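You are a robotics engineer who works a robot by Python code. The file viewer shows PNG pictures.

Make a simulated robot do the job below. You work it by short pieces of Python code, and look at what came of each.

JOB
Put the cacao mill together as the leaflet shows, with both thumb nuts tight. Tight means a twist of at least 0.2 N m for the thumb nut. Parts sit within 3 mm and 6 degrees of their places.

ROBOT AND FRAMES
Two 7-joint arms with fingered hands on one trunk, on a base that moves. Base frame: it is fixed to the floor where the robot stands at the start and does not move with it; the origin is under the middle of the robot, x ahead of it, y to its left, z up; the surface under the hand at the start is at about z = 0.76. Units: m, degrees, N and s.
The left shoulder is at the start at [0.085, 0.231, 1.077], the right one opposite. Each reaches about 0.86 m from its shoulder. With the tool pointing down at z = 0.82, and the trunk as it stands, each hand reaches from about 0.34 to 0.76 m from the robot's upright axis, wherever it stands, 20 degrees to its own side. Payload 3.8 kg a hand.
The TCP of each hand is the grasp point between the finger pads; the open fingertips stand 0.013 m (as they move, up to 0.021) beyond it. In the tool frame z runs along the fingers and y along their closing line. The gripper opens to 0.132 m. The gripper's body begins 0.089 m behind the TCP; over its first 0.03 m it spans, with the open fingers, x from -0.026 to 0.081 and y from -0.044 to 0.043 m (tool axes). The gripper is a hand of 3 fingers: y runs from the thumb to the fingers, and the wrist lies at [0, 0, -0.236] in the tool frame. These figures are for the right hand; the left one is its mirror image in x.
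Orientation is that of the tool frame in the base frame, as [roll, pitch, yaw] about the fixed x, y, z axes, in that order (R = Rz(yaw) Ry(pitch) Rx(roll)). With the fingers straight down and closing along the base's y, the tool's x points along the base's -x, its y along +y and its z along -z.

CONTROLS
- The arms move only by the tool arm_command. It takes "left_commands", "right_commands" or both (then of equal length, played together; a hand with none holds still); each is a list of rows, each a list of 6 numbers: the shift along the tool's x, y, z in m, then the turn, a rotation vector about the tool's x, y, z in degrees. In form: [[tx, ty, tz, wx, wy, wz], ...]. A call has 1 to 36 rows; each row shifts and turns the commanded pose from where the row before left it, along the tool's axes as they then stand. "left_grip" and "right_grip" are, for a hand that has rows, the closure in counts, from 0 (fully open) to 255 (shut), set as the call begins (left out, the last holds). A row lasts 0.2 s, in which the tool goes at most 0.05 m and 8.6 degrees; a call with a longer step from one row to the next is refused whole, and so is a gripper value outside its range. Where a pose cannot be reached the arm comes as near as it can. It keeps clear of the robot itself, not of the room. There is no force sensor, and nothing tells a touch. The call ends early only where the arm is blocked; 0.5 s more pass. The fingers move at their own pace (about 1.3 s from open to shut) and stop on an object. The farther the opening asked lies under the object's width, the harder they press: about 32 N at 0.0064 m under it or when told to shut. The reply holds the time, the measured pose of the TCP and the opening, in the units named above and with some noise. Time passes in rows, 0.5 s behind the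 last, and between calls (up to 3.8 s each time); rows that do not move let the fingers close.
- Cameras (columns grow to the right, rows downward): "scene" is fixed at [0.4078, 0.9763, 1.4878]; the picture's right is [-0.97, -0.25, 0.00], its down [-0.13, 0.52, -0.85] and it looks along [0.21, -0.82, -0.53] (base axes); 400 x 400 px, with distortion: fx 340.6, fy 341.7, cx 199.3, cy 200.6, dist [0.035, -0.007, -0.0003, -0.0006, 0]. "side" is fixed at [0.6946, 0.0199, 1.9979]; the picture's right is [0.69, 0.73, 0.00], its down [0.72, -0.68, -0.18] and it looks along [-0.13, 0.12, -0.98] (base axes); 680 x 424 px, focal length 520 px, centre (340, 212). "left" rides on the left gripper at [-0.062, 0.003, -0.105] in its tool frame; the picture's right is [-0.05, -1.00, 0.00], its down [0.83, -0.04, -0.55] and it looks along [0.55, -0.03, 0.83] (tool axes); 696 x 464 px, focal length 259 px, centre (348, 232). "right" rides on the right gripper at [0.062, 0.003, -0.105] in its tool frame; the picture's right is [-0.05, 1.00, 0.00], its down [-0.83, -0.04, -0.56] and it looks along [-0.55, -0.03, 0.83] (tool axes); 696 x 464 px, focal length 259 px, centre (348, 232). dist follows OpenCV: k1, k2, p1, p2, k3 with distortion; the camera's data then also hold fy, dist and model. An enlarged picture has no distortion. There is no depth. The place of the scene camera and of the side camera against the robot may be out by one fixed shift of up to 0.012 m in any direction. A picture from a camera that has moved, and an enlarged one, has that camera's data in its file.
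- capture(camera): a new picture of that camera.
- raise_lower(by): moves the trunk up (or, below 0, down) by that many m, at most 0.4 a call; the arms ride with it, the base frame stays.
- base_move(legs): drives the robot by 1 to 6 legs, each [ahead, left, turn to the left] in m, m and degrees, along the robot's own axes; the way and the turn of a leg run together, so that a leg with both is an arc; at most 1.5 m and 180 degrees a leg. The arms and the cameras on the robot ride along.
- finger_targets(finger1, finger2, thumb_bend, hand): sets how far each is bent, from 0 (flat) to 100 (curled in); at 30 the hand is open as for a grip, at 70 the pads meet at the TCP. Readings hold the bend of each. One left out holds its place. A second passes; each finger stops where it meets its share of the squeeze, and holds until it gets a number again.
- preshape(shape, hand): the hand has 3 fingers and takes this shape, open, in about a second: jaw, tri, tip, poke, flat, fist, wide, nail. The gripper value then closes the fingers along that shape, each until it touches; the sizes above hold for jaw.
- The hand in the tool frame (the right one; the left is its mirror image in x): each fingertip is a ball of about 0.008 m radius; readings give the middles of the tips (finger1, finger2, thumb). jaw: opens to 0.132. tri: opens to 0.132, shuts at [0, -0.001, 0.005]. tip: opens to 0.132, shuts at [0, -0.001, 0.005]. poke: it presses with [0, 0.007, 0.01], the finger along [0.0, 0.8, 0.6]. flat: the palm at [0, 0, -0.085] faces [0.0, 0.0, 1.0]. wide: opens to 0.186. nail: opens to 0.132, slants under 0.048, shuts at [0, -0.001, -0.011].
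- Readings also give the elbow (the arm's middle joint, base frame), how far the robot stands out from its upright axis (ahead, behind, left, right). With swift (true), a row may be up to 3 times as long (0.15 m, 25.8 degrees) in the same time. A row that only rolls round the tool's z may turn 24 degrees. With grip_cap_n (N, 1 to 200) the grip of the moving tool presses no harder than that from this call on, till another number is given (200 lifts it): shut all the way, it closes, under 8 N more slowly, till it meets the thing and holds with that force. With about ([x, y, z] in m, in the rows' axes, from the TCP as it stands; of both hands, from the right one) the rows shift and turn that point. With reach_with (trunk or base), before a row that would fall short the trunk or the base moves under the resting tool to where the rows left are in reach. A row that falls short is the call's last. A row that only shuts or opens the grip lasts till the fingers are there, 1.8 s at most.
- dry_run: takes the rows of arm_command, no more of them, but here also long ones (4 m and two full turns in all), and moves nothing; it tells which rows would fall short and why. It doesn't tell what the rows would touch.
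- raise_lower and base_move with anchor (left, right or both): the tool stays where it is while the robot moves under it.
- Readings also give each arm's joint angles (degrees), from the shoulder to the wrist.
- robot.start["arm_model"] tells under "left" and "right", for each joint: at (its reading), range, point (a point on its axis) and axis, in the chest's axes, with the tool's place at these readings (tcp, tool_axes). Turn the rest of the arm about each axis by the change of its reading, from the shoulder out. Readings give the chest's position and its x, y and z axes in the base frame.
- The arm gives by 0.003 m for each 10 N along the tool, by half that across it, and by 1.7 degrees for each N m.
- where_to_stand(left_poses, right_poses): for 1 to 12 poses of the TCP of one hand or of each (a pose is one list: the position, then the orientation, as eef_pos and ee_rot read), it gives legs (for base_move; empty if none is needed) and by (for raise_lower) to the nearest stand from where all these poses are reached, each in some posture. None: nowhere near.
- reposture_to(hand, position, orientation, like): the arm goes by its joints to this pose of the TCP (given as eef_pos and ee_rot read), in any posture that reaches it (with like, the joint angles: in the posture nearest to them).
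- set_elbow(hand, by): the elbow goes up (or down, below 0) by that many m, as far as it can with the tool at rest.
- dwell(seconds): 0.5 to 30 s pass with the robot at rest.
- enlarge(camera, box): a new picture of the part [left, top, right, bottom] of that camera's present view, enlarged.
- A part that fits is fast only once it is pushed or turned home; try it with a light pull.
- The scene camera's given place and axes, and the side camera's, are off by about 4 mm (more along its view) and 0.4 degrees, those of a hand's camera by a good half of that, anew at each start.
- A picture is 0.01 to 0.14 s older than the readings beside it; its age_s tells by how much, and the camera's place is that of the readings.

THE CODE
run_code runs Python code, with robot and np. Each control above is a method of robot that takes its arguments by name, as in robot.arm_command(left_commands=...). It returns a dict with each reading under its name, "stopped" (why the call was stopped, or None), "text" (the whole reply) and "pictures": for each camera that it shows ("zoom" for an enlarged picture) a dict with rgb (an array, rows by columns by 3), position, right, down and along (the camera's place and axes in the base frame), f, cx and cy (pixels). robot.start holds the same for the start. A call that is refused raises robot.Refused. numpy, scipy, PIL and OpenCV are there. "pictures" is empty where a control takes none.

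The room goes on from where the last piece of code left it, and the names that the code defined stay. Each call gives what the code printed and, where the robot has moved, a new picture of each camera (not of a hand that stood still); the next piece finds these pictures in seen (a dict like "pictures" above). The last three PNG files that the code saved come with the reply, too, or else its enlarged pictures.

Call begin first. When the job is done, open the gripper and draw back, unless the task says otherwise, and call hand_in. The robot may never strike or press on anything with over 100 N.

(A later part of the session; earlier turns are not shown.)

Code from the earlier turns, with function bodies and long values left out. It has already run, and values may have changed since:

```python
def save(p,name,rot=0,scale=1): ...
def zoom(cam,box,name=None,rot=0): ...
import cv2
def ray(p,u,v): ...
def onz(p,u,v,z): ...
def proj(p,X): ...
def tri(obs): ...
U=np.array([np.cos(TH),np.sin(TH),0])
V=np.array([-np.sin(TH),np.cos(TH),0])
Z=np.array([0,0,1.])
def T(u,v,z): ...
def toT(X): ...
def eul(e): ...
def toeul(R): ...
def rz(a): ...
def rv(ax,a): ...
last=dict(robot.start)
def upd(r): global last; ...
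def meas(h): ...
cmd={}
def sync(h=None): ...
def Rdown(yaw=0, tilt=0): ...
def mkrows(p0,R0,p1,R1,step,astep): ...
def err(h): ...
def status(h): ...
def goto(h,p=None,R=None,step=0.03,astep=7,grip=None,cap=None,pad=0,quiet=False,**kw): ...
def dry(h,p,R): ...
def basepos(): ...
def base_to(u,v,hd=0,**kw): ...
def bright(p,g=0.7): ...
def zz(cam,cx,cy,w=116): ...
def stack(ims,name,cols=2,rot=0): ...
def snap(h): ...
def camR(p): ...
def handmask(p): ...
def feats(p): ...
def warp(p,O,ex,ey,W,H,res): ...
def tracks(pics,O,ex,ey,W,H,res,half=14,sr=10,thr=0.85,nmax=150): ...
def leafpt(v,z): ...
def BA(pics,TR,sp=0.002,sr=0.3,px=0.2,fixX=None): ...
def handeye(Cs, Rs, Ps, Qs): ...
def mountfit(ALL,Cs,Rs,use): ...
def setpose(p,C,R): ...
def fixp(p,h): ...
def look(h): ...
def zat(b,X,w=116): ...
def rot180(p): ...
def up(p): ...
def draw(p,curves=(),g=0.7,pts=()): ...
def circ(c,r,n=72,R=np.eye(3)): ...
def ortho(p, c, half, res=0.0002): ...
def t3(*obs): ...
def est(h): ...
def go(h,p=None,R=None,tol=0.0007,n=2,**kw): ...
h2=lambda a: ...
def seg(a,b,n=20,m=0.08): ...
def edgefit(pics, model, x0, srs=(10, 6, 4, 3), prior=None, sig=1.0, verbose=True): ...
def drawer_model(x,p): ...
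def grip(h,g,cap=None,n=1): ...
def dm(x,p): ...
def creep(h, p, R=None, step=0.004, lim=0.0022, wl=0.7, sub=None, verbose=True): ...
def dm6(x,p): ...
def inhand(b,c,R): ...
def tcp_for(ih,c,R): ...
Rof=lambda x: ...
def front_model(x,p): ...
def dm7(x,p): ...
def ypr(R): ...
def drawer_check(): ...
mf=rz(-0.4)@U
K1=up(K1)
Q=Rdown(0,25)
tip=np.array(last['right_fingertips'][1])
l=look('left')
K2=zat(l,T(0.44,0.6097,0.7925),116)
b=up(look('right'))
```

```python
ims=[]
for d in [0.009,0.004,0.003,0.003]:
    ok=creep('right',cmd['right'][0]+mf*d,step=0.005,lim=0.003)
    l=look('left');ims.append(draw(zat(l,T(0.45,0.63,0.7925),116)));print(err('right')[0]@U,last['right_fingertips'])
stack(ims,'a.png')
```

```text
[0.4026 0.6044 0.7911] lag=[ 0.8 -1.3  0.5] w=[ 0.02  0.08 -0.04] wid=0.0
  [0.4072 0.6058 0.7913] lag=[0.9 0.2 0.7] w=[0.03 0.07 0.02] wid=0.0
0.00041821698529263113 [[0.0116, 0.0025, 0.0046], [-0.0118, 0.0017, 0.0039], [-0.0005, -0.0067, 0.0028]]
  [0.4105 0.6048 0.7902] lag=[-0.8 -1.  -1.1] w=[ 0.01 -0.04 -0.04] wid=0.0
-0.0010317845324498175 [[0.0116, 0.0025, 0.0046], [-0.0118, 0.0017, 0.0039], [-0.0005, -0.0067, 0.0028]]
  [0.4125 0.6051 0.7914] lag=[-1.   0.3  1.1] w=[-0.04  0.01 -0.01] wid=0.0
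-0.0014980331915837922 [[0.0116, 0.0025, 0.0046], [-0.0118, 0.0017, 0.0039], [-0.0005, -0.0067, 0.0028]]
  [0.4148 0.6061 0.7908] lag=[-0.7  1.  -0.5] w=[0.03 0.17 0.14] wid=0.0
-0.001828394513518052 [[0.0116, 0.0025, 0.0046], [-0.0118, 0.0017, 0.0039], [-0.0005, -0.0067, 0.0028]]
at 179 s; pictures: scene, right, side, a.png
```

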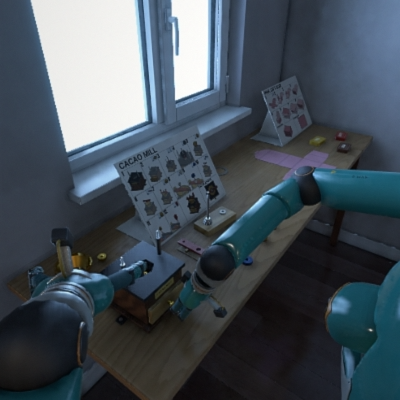

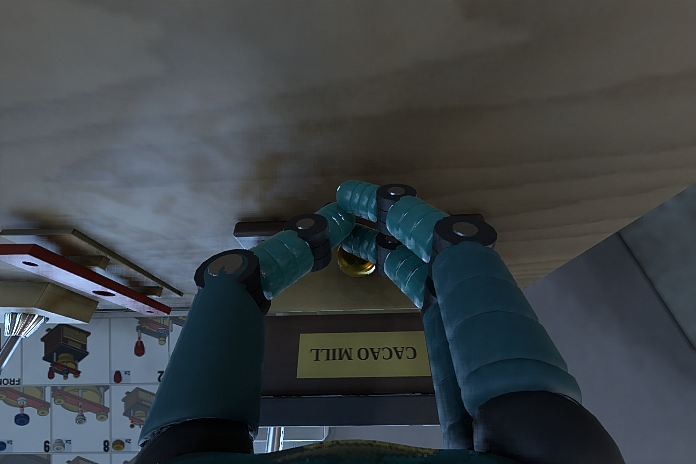

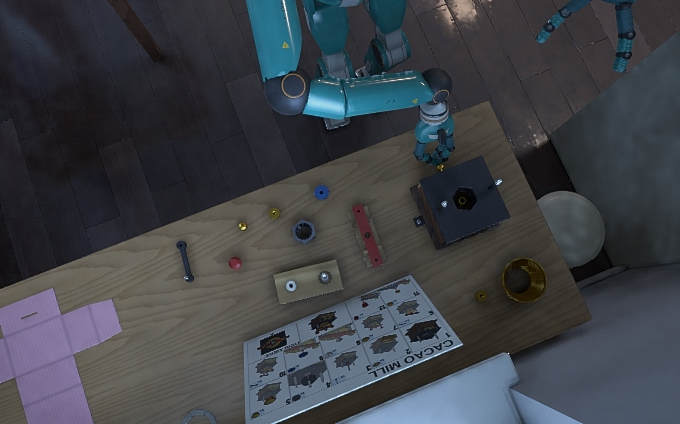

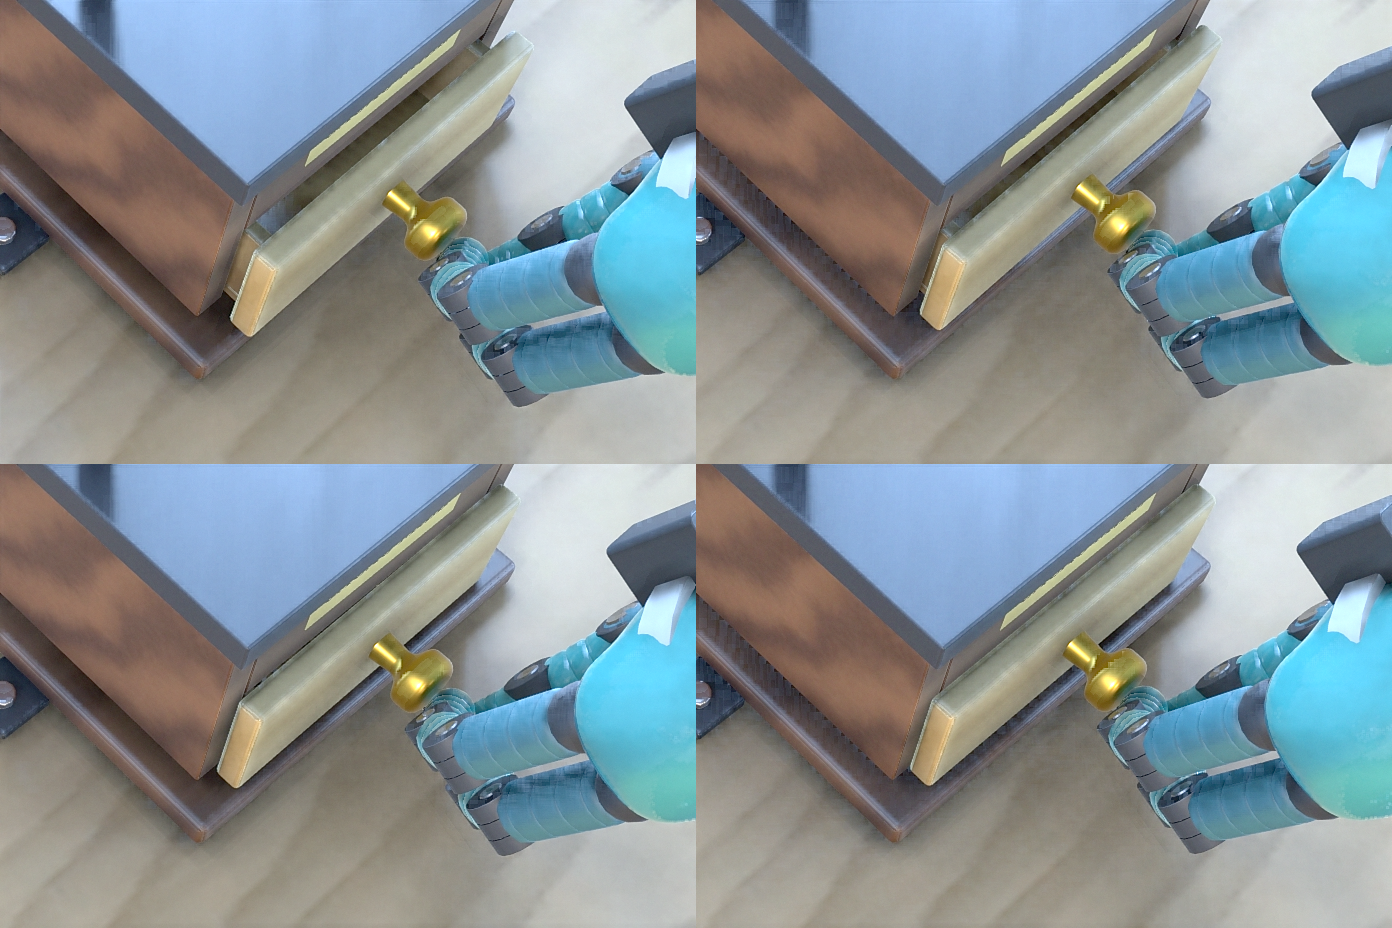

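```python
l=look('left');za=zat(l,T(0.45,0.63,0.7925),116)
ok=creep('right',cmd['right'][0]+mf*0.002,step=0.005,lim=0.003)
l=look('left');zb=zat(l,T(0.45,0.63,0.7925),116)
def shift(za,zb,x,y,h=25,sr=20):
    g=lambda p:cv2.cvtColor(p['rgb'],cv2.COLOR_RGB2GRAY).astype(np.float32)
    x,y=int(x),int(y);dx=int(round(zb['cx']-za['cx']));dy=int(round(zb['cy']-za['cy']))
    s=cv2.matchTemplate(g(zb)[y+dy-h-sr:y+dy+h+sr+1,x+dx-h-sr:x+dx+h+sr+1],g(za)[y-h:y+h+1,x-h:x+h+1],cv2.TM_CCOEFF_NORMED)
    a,b=np.unravel_index(s.argmax(),s.shape);a=min(max(a,1),2*sr-1);b=min(max(b,1),2*sr-1)
    px=b-sr+0.5*(s[a,b-1]-s[a,b+1])/(s[a,b-1]+s[a,b+1]-2*s[a,b]);py=a-sr+0.5*(s[a-1,b]-s[a+1,b])/(s[a-1,b]+s[a+1,b]-2*s[a,b])
    return np.round([px+dx-(zb['cx']-za['cx']),py+dy-(zb['cy']-za['cy']),s.max()],2)
print('panel',shift(za,zb,230,300),'mill',shift(za,zb,245,190),'finger',shift(za,zb,500,350))
goto('right',cmd['right'][0]-mf*0.03,step=0.01)
goto('right',cmd['right'][0]+Z*0.08,step=0.02)
l=look('left');zc=zat(l,T(0.45,0.63,0.7925),116);print('panel after',shift(zb,zc,230,300))
grip('right',0)
b=look('right');stack([draw(zc),draw(up(zat(b,T(0.46,0.61,0.80),200)))],'a.png')
```

```text
[0.4151 0.606  0.7904] lag=[-1.7 -0.  -0.5] w=[-0.02  0.12 -0.12] wid=0.0
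panel [ 0.76 -0.02  0.99] mill [ 1.4  -2.2   0.96] finger [ 0.44 -0.22  0.77]
right T=[0.3888 0.6048 0.7898] err_mm=[-0.6 -0.2 -1.7] werr=[-0.5  0.  -0.2] w=0.0 j=[81.9, 34.1, -82.2, 100.9, 45.9, -78.3, 1.4]
right T=[0.3905 0.6047 0.8717] err_mm=[ 1.  -0.3  0.2] werr=[-0.5  0.  -0.2] w=0.0 j=[88.5, 37.7, -77.0, 106.6, 54.6, -84.5, 0.4]
panel after [1.28 0.38 0.96]
grip 0 w 0.1302 [30.0, 30.0, 31.0] [[0.0118, 0.0739, 0.0055], [-0.0123, 0.0745, 0.0053], [-0.0005, -0.0751, 0.004]] None
at 183 s; pictures: scene, right, side, a.png
```

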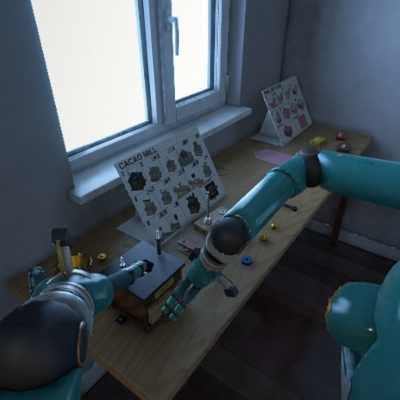

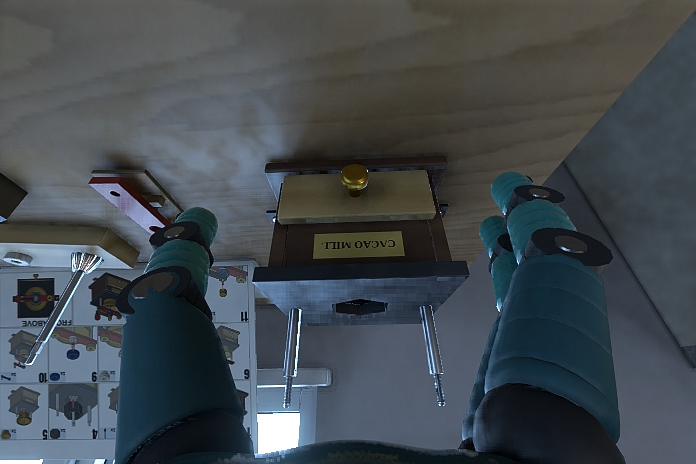

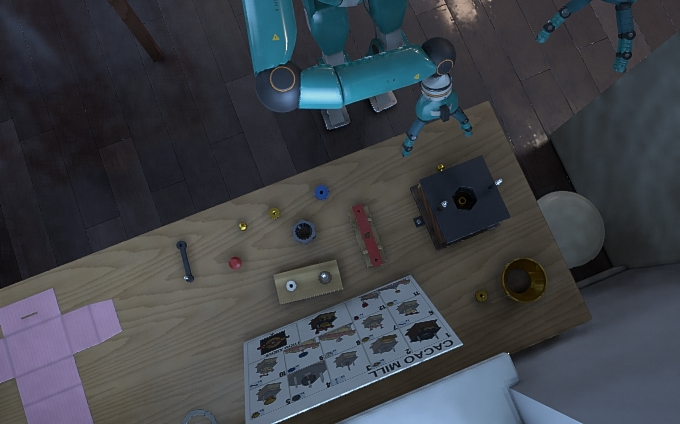

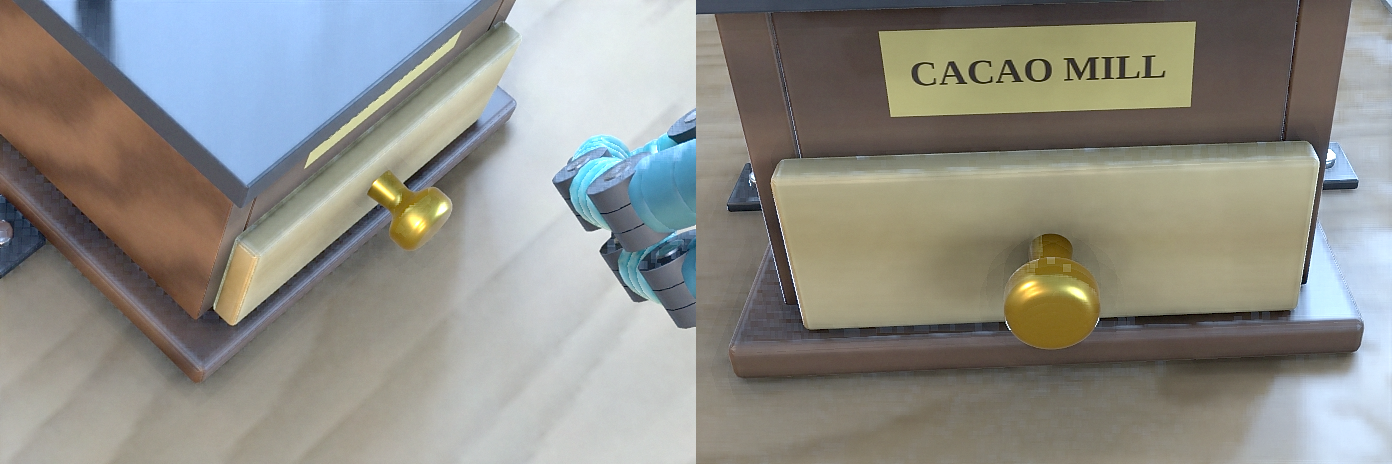

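```python
goto('right',T(0.39,0.50,1.04),Rdown(0,15),step=0.04)
base_to(0.03,0.42)
SH=T(0.566,0.258,0.84)
go('right',T(0.50,0.22,0.93),Rdown(25,30),step=0.04)
s1=look('right');S1=[up(zat(s1,SH+Z*dz,116)) for dz in(0.055,-0.04)]
S1b=up(zat(s1,T(0.56,0.18,0.79),116))
go('right',T(0.53,0.33,0.95),Rdown(-50,25),step=0.03)
s2=look('right');S2=[up(zat(s2,SH+Z*dz,116)) for dz in(0.055,-0.04)]
S2b=up(zat(s2,T(0.56,0.18,0.79),116))
stack([draw(p) for p in(S1[0],S2[0],S1[1],S2[1])],'a.png')
stack([draw(p) for p in(S1b,S2b)],'b.png')
```

```text
right T=[0.3892 0.5014 1.0401] err_mm=[-0.8  1.4  0.1] werr=[-0.6 -0.   0.1] w=0.1303 j=[99.2, 58.1, -62.4, 108.0, 85.7, -94.5, -18.5]
base [0.028 0.423 0.6  ] None
right at [0.5004 0.2209 0.9292] e=[ 0.4  0.9 -0.8] w=[-0.09 -0.01 -0.2 ] wid=0.1303 j=[73.2, 80.3, -62.4, 129.5, 64.3, -61.9, -41.0]
right at [0.5301 0.3306 0.9496] e=[ 0.1  0.6 -0.4] w=[ 0.08 -0.02  0.43] wid=0.1303 j=[100.2, 39.4, -76.8, 99.9, 72.8, -102.2, 40.1]
at 194 s; pictures: scene, right, left, side, a.png, b.png
```

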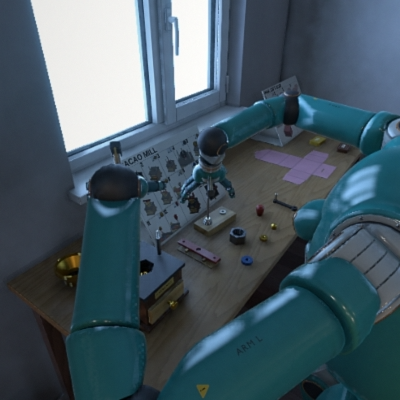

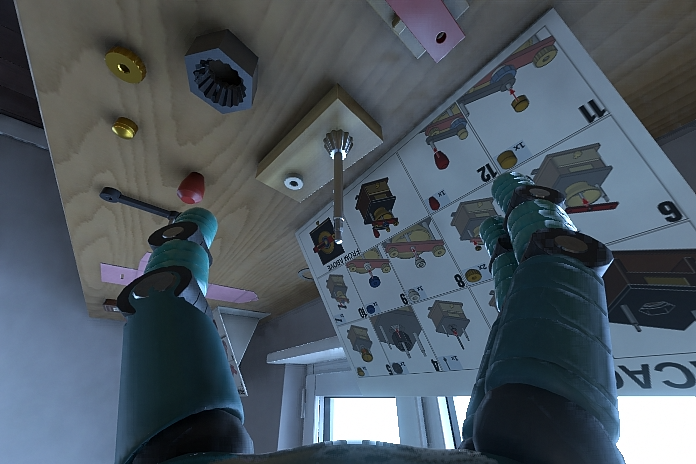

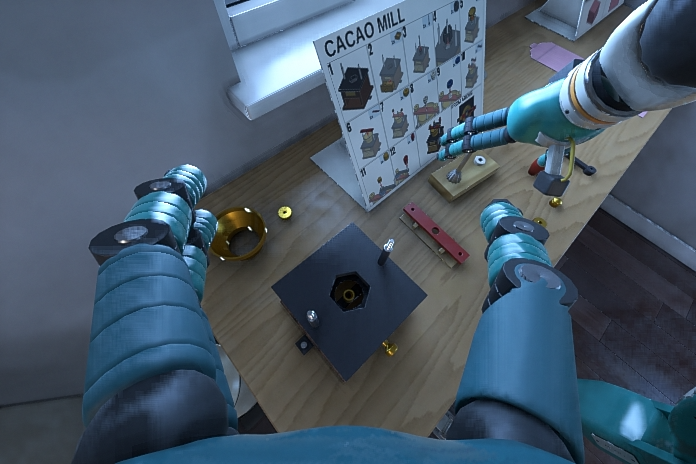

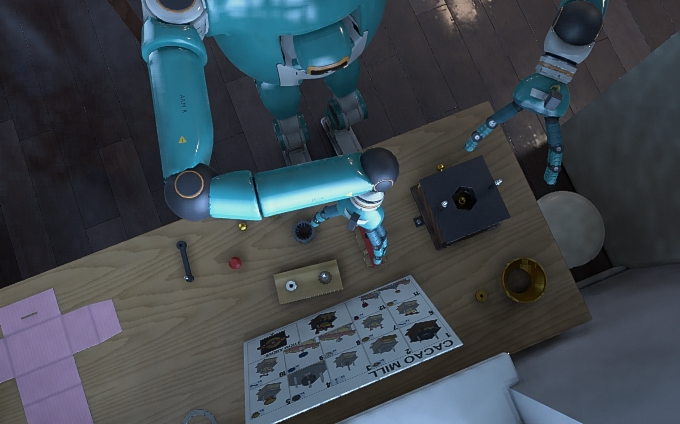

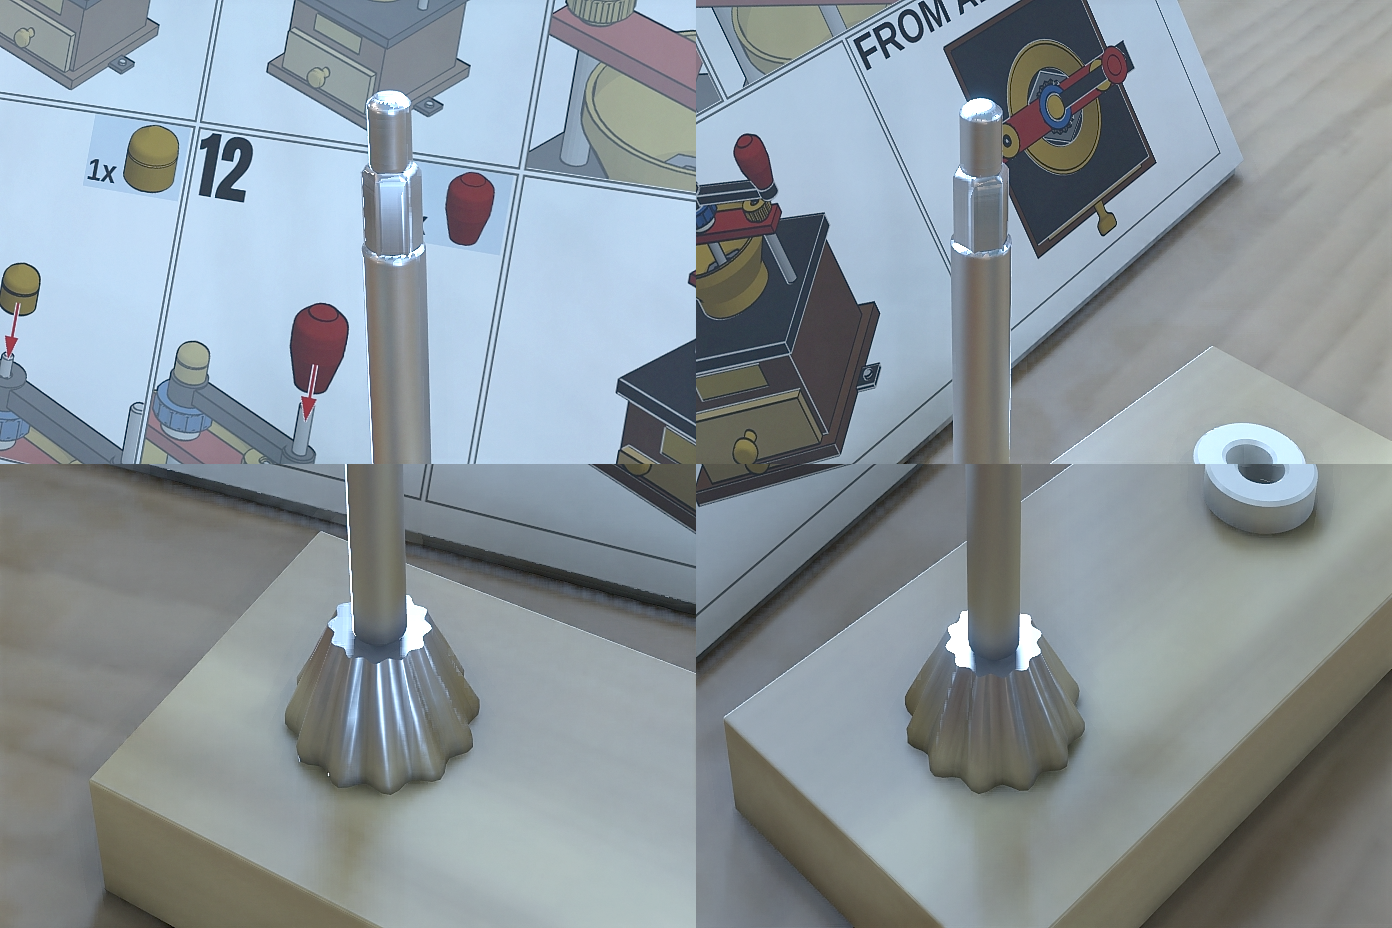

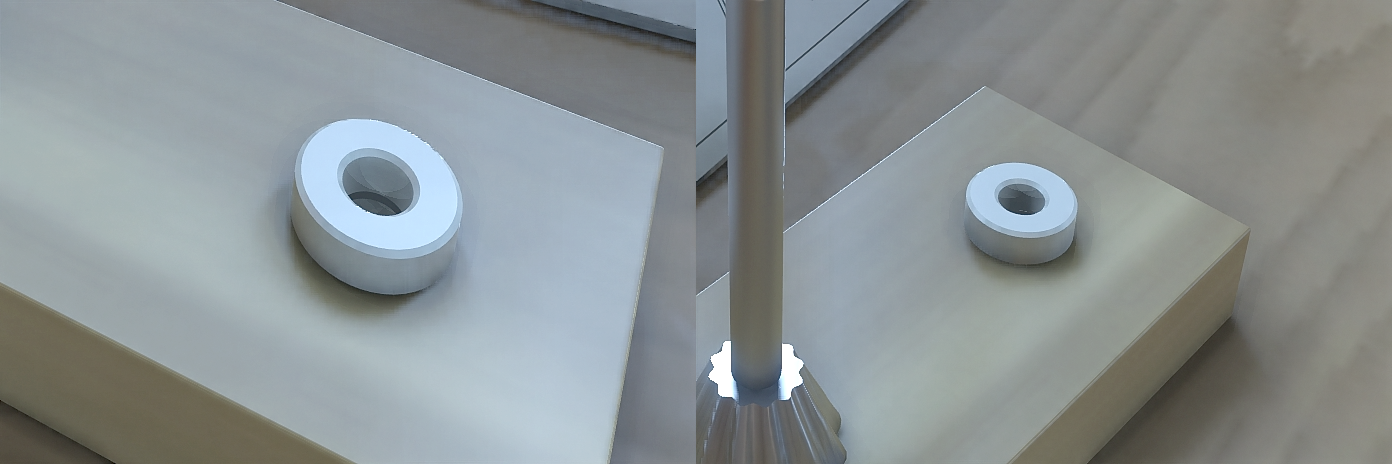

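```python
def sil(p,a,b,r,r2=None,n=16,m=0.05):
    a=np.asarray(a);b=np.asarray(b);d=(b-a)/np.linalg.norm(b-a);w=p['position']-a;w=w-d*(w@d);D=np.linalg.norm(w);w/=D;s=np.cross(d,w)
    r2=r if r2 is None else r2;k=r/D
    return [seg(a+r*(sg*s*np.sqrt(1-k*k)+w*k),b+r2*(sg*s*np.sqrt(1-k*k)+w*k),n,m) for sg in(1,-1)]
def arc(p,c,r,a0,a1,n=24,ax=Z):
    # angles measured from the side that faces the camera
    ax=np.asarray(ax)/np.linalg.norm(ax);w=p['position']-c;w=w-ax*(w@ax);w/=np.linalg.norm(w);s=np.cross(ax,w);a=np.radians(np.linspace(a0,a1,n))[:,None]
    return c+r*(np.cos(a)*w+np.sin(a)*s)
for n,a,b in [('top',(389,98),(285,106)),('hex top',(391,171),(285,173)),('hex bot',(394,250),(285,243))]: print(n,t3((S1[0],*a),(S2[0],*b)))
for n,a,b in [('cone top',(380,627-464),(298,642-464)),('cone bot',(383,723-464),(299,722-464))]: print(n,t3((S1[1],*a),(S2[1],*b)))
print('block corner',t3((S1b,663,147),(S2b,1250-696,228)),'bush top',t3((S1b,378,182),(S2b,325,196)))
def shaft_model(x,p):
    return sil(p,T(x[0],x[1],0.815),T(x[2],x[3],0.885),x[4],n=30)
xs=edgefit(S1+S2,shaft_model,[0.5685,0.2595,0.5685,0.2595,0.0045],srs=(25,12,6,3))
stack([draw(p,shaft_model(xs,p)) for p in(S1[0],S2[0],S1[1],S2[1])],'a.png')
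```

```text
top (array([0.5774, 0.2561, 0.9096]), [0.0002, 0.0002])
hex top (array([0.5774, 0.2562, 0.8988]), [0.0001, 0.0001])
hex bot (array([0.5774, 0.2562, 0.8866]), [0.0001, 0.0001])
cone top (array([0.5775, 0.2563, 0.8039]), [0.0002, 0.0002])
cone bot (array([0.5774, 0.2562, 0.7828]), [0.0001, 0.0001])
block corner (array([0.5355, 0.1576, 0.8177]), [0.023, 0.023]) bush top (array([0.5661, 0.177 , 0.7936]), [0.0001, 0.0001])
fit [0.5657 0.2592 0.5656 0.2593 0.0036] med px 0.0 inl 0.96
at 194 s; pictures: a.png
```

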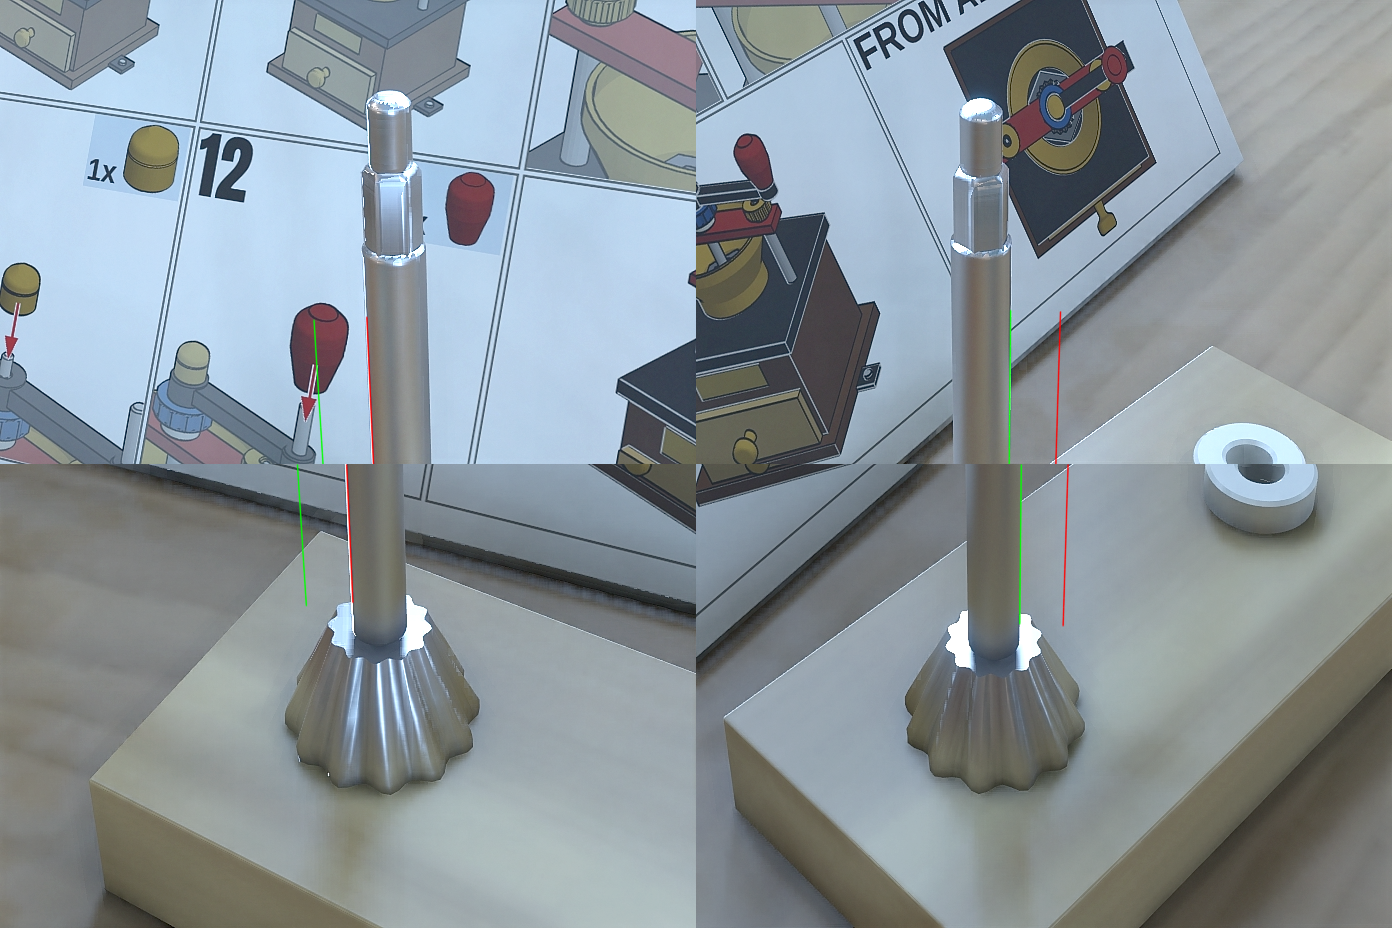

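```python
SH=T(0.5774,0.2562,0)
go('right',T(0.58,0.27,1.0),Rdown(0,0))
go('right',T(0.635,0.2562,0.975),Rdown(0,0))
b=look('right');ST=up(zat(b,SH+Z*0.90,116))
im1=ortho(ST,SH+Z*0.8988,0.0116,0.00005)
go('right',T(0.50,0.15,1.0),Rdown(0,0),step=0.04)
go('right',T(0.42,0.0,0.86),Rdown(0,0),step=0.04)
c1=look('right');C1=up(zat(c1,T(0.372,-0.030,0.77),116));C1b=up(zat(c1,T(0.45,-0.04,0.77),116))
stack([draw(ST),draw(C1),draw(C1b),draw(up(c1))],'a.png');save(im1,'b.png')
```

```text
right at [0.5799 0.2716 1.0006] e=[-0.1  1.6  0.6] w=[-0.19 -0.07  0.29] wid=0.1303 j=[98.6, 50.4, -67.1, 80.3, 93.2, -96.7, -38.4]
right at [0.635  0.2557 0.9754] e=[ 0.  -0.5  0.4] w=[-0.18  0.18  0.15] wid=0.1303 j=[100.0, 44.3, -70.8, 62.3, 92.0, -93.8, -50.6]
right at [0.5008 0.1502 1.0001] e=[0.8 0.2 0.1] w=[-0.07 -0.11  0.35] wid=0.1303 j=[90.8, 75.7, -64.6, 104.0, 98.2, -93.4, -40.4]
right at [0.42   0.     0.8597] e=[ 0.   0.  -0.3] w=[0.26 0.17 0.28] wid=0.1303 j=[64.9, 96.8, -69.0, 111.6, 92.5, -67.7, -58.5]
at 206 s; pictures: scene, right, side, a.png, b.png
```

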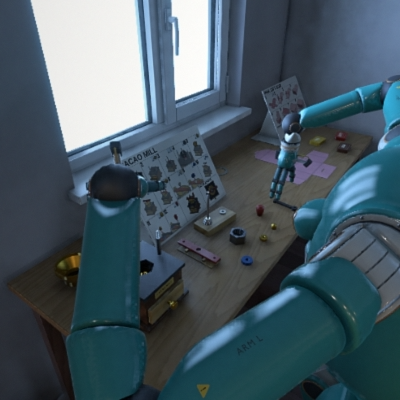

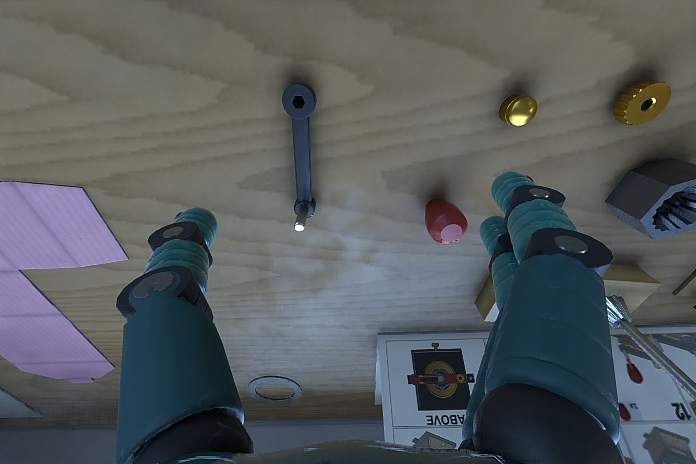

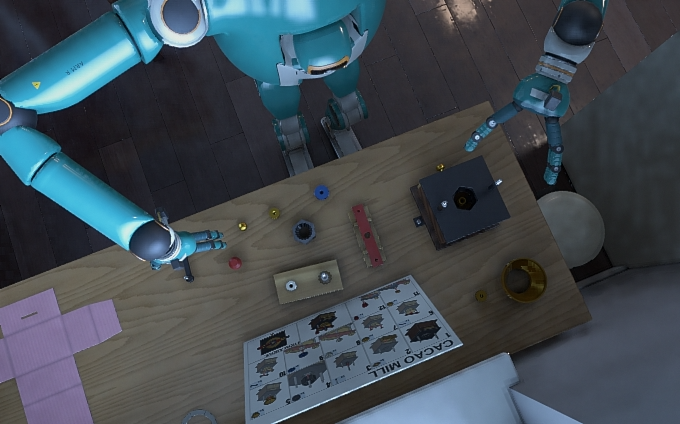

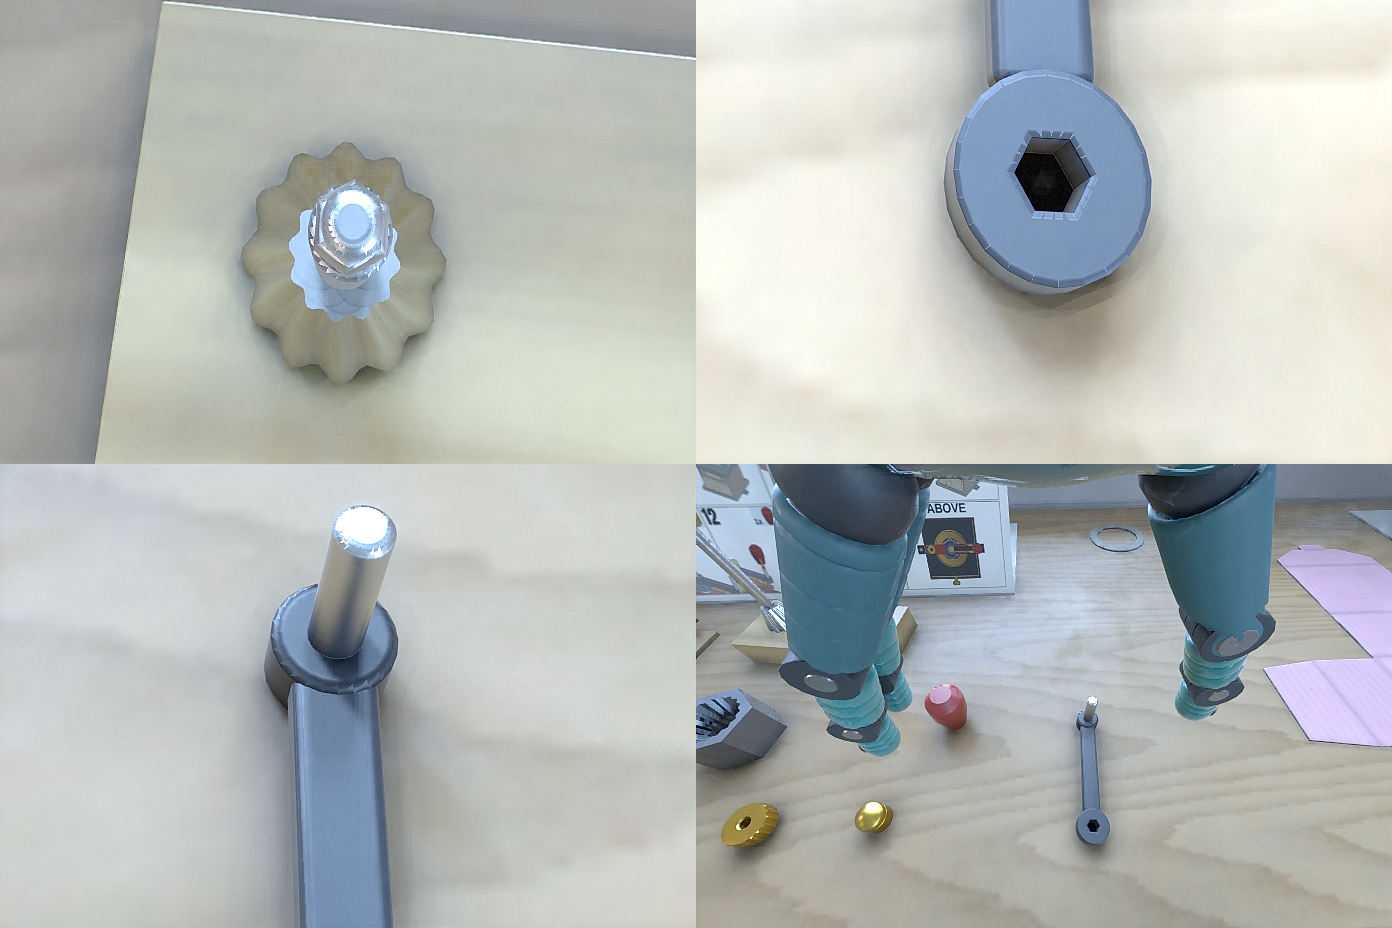

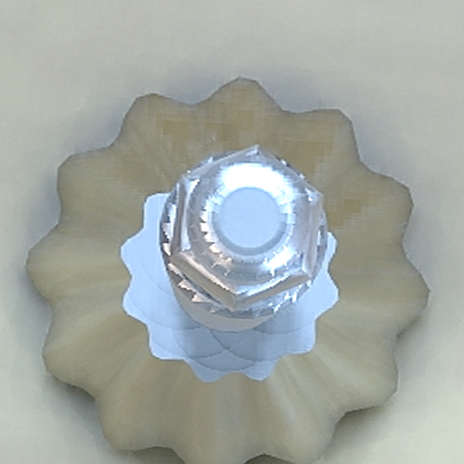

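```python
def Rside(yaw=0,down=0): return rz(yaw)@Rdown(180,-(90-down))
goto('right',T(0.48,0.15,1.05),Rdown(-20,0),step=0.04)
base_to(-0.08,0.42)
print(status('right'))
goto('right',T(0.42,0.20,1.05),Rdown(-100,0),step=0.04,astep=8)
print(dry('right',T(0.46,0.22,1.05),Rdown(-170,-30)))
r=robot.where_to_stand(right_poses=[list(SH+Z*0.868)+list(toeul(Rside(-7)))]);print(r['text'])
```

```text
right T=[0.4795 0.1496 1.0491] err_mm=[-0.5 -0.4 -0.9] werr=[0.2 0.2 0.4] w=0.1303 j=[95.9, 78.8, -62.2, 106.6, 103.9, -98.3, -18.5]
base [-0.078  0.42   0.1  ] None
right T=[0.3716 0.1505 1.0501] err_mm=[0. 0. 0.] werr=[0. 0. 0.] w=0.1303 j=[95.8, 78.9, -62.2, 106.6, 103.9, -98.3, -18.6]
right T=[0.4213 0.1994 1.0494] err_mm=[ 1.3 -0.6 -0.6] werr=[-0.  -0.1 -0.3] w=0.1303 j=[101.5, 67.0, -67.8, 94.8, 101.6, -97.9, 62.1]
every row is in reach
right fingertips at the last pose, as now bent (base frame): [[0.507, -0.037, 1.051], [0.487, -0.033, 1.039], [0.525, 0.111, 1.046]]
solution.py:74: UserWarning: Gimbal lock detected. Setting third angle to zero since it is not possible to uniquely determine all angles.
legs: []
by: 0.0
at 213 s; pictures: scene, right, left, side
```

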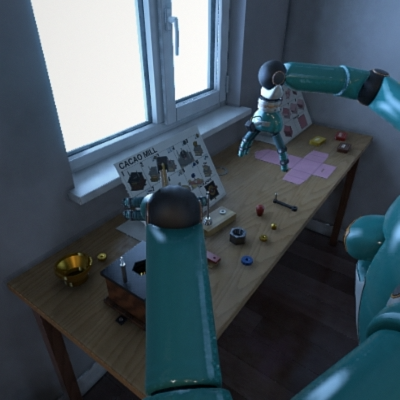

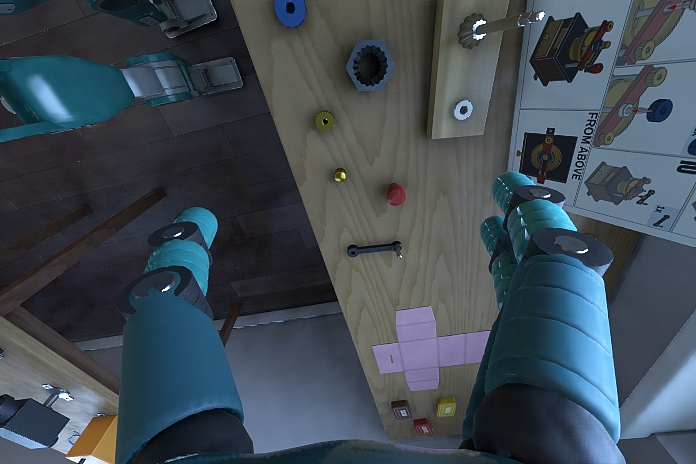

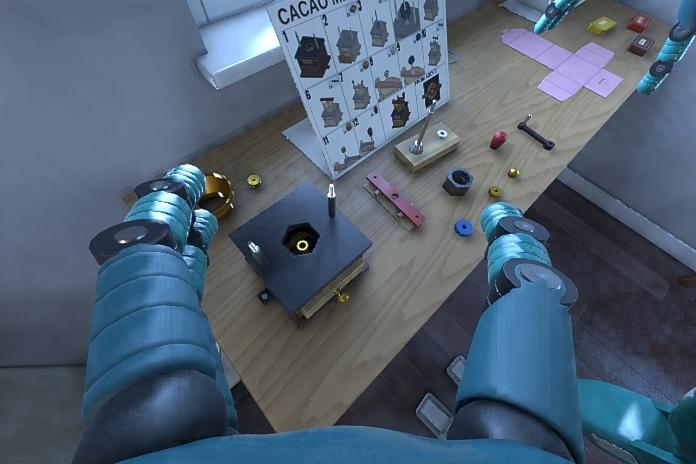

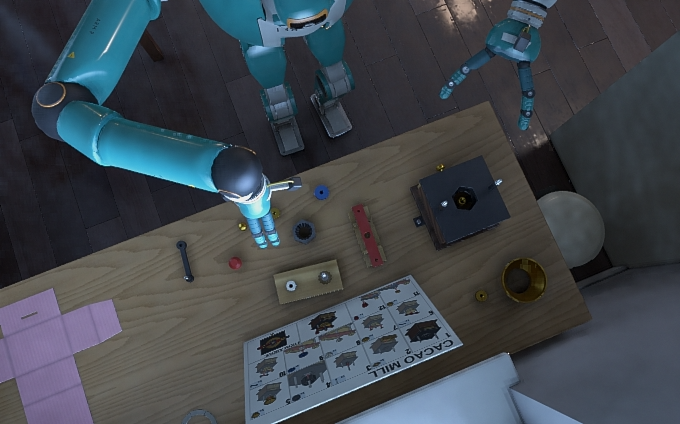

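```python
goto('right',T(0.46,0.22,1.05),Rdown(-170,-30),step=0.04,astep=8)
print(dry('right',T(0.53,0.26,0.98),Rside(-7.3,0)))
```

```text
right T=[0.4621 0.2198 1.0495] err_mm=[ 2.1 -0.2 -0.5] werr=[ 0.2 -0.2 -0.1] w=0.1303 j=[98.2, 76.3, -67.7, 115.7, 78.8, -74.3, 145.7]
every row is in reach
right fingertips at the last pose, as now bent (base frame): [[0.558, -0.018, 0.992], [0.558, -0.018, 0.968], [0.628, 0.114, 0.98]]
at 216 s; pictures: scene, right, side
```

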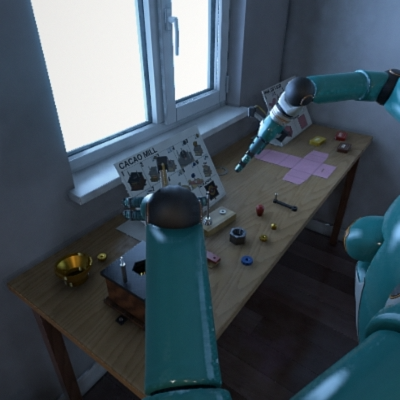

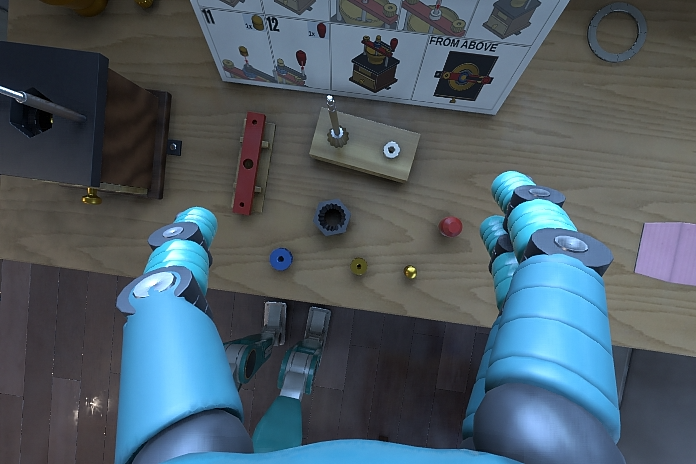

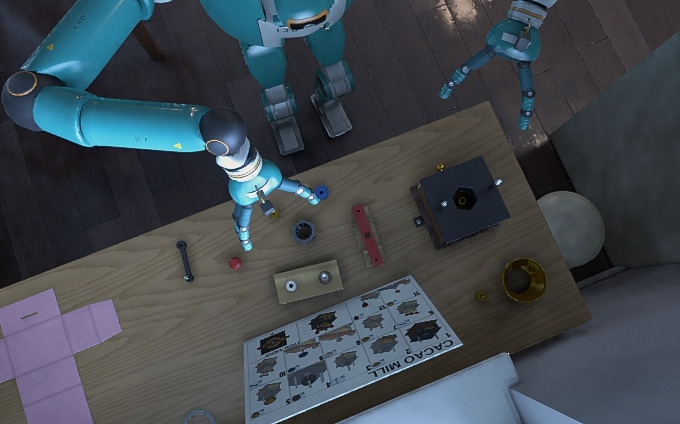

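```python
RS=Rside(-7.3,0);fz=RS[:,2]
go('right',SH+Z*0.98-fz*0.05,RS,step=0.03,grip=195)
print(toT(last['right_elbow']),last['right_fingertips'])
go('right',SH+Z*0.90-fz*0.05,RS,step=0.02)
print(toT(last['right_elbow']))
l=look('left');save(draw(zat(l,SH+Z*0.86-fz*0.15,200)),'a.png')
```

```text
right at [0.5286 0.2618 0.9821] e=[ 0.8 -0.7  2.1] w=[ 0.33 -0.31  0.35] wid=0.0324 j=[47.5, 39.9, -49.0, 113.5, -36.4, -74.5, 170.6]
[0.1565 0.0272 0.9506] [[0.0115, 0.0231, 0.0053], [-0.012, 0.0241, 0.0046], [-0.0002, -0.0244, 0.0032]]
right at [0.5279 0.2627 0.8998] e=[ 0.1  0.2 -0.2] w=[ 0.08  0.16 -0.14] wid=0.0324 j=[32.3, 25.1, -37.1, 102.4, -52.8, -57.1, 168.2]
[0.087  0.0782 0.8736]
at 222 s; pictures: scene, right, side, a.png
```

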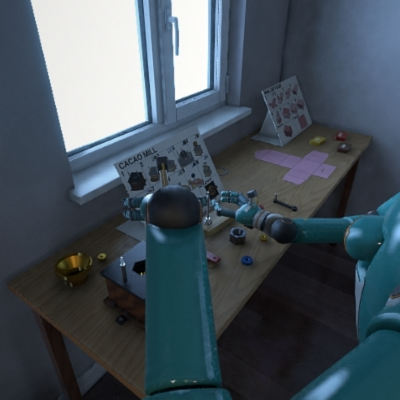

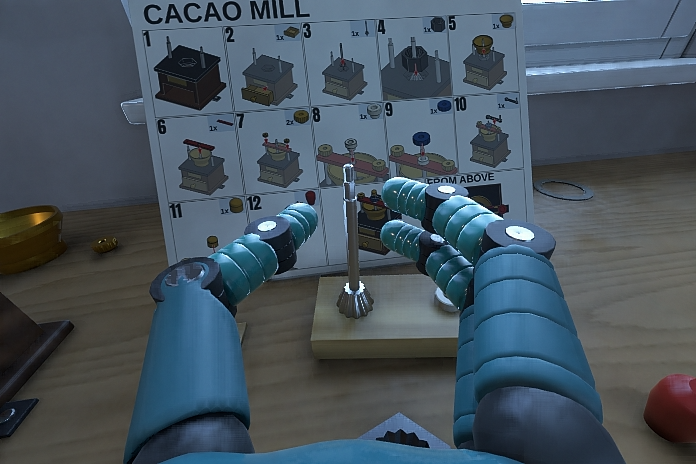

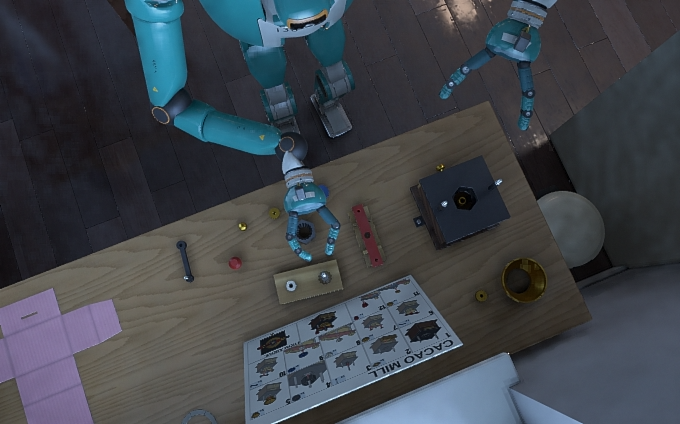

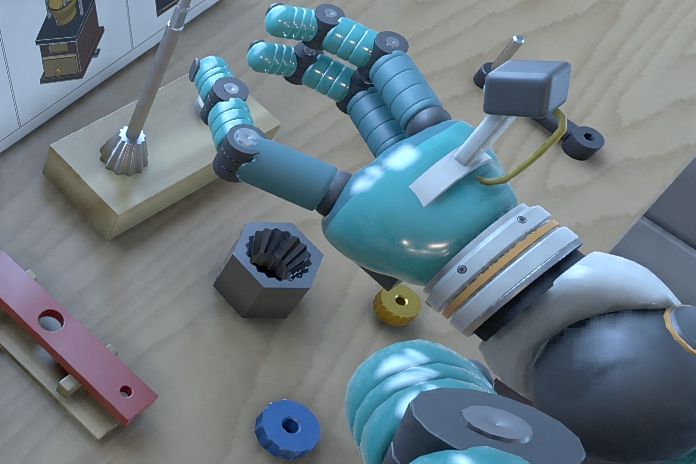

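```python
GP=SH+Z*0.870-fz*0.0035
go('right',GP-fz*0.04,RS,step=0.01)
b=look('right');z=zat(b,SH+Z*0.86,116);l=look('left');zl=zat(l,SH+Z*0.86,116)
xs=edgefit([z,zl]+S1+S2,shaft_model,[0.5774,0.2562,0.5774,0.2562,0.004],srs=(8,6,3))
xs1=edgefit([z],shaft_model,xs,srs=(8,6,3),prior=[.001,.001,.001,.001,1e-5])
stack([draw(z,shaft_model(xs,z)),draw(zl,shaft_model(xs,zl))],'a.png')
```

```text
right at [0.5343 0.2614 0.8699] e=[ 0.1 -0.3 -0.1] w=[ 0.04  0.09 -0.27] wid=0.0324 j=[28.8, 19.0, -31.8, 96.0, -60.1, -48.8, 170.2]
fit [0.5772 0.2561 0.5771 0.2558 0.0042] med px 0.0 inl 0.9
fit [0.5922 0.2547 0.5968 0.2541 0.0042] med px 0.1 inl 0.91
at 223 s; pictures: scene, right, side, a.png
```

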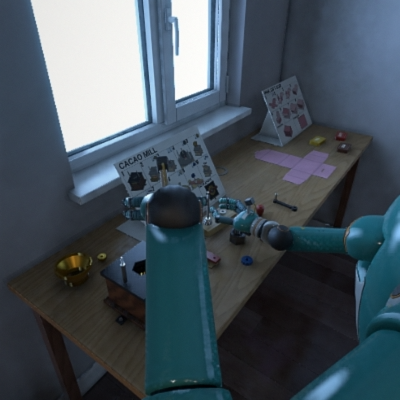

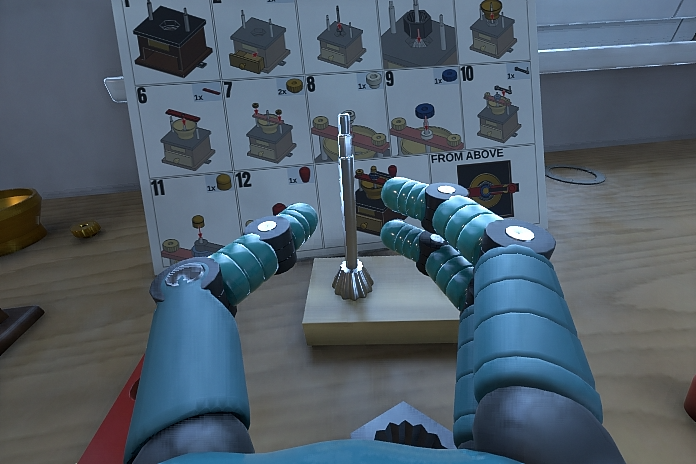

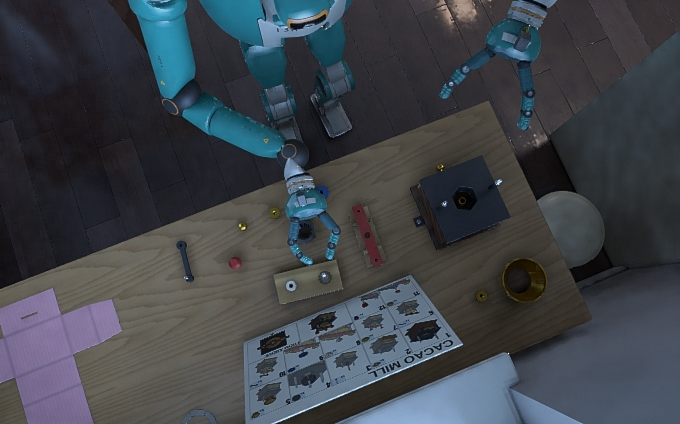

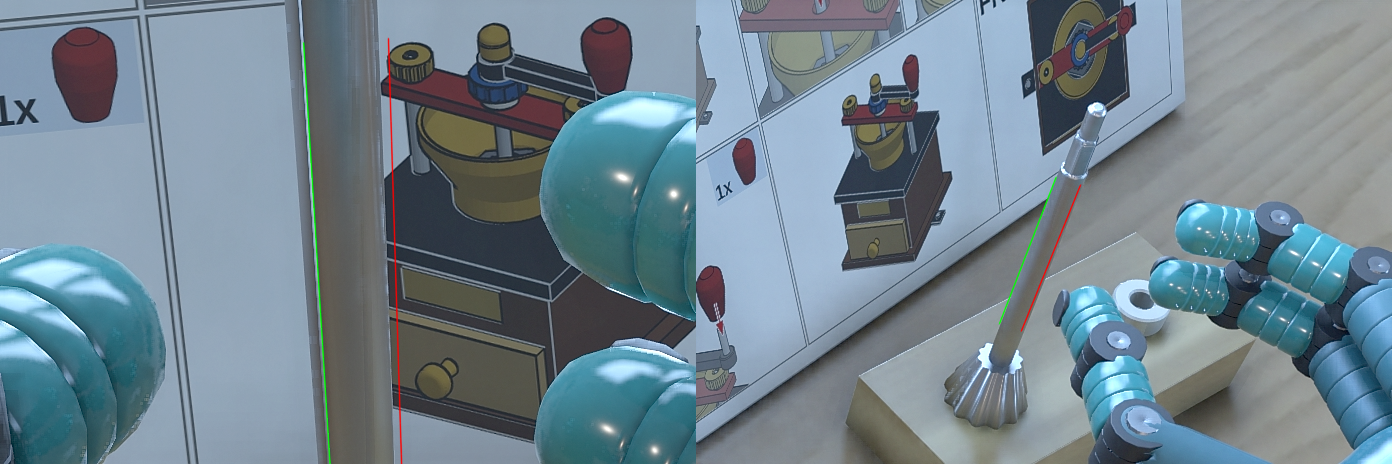

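```python
goto('right',GP+V*0.0006,RS,step=0.01,pad=1)
b=look('right');z=zat(b,SH+Z*0.865,116);l=look('left');zl=zat(l,SH+Z*0.86,116)
P,Q=b['tcp'];print('shaft in tool',Q.T@(SH+Z*0.87-P))
sz=zz('side',325,272,113)
stack([draw(z),draw(zl)],'a.png');save(bright(sz),'b.png')
```

```text
right T=[0.5771 0.2557 0.8698] err_mm=[ 3.2 -1.5 -0.2] werr=[ 0.1  0.1 -0.2] w=0.0324 j=[31.9, 13.6, -23.8, 87.6, -62.0, -40.3, 168.5]
shaft in tool [0.0001 0.0002 0.0011]
at 224 s; pictures: scene, right, side, a.png, b.png
```

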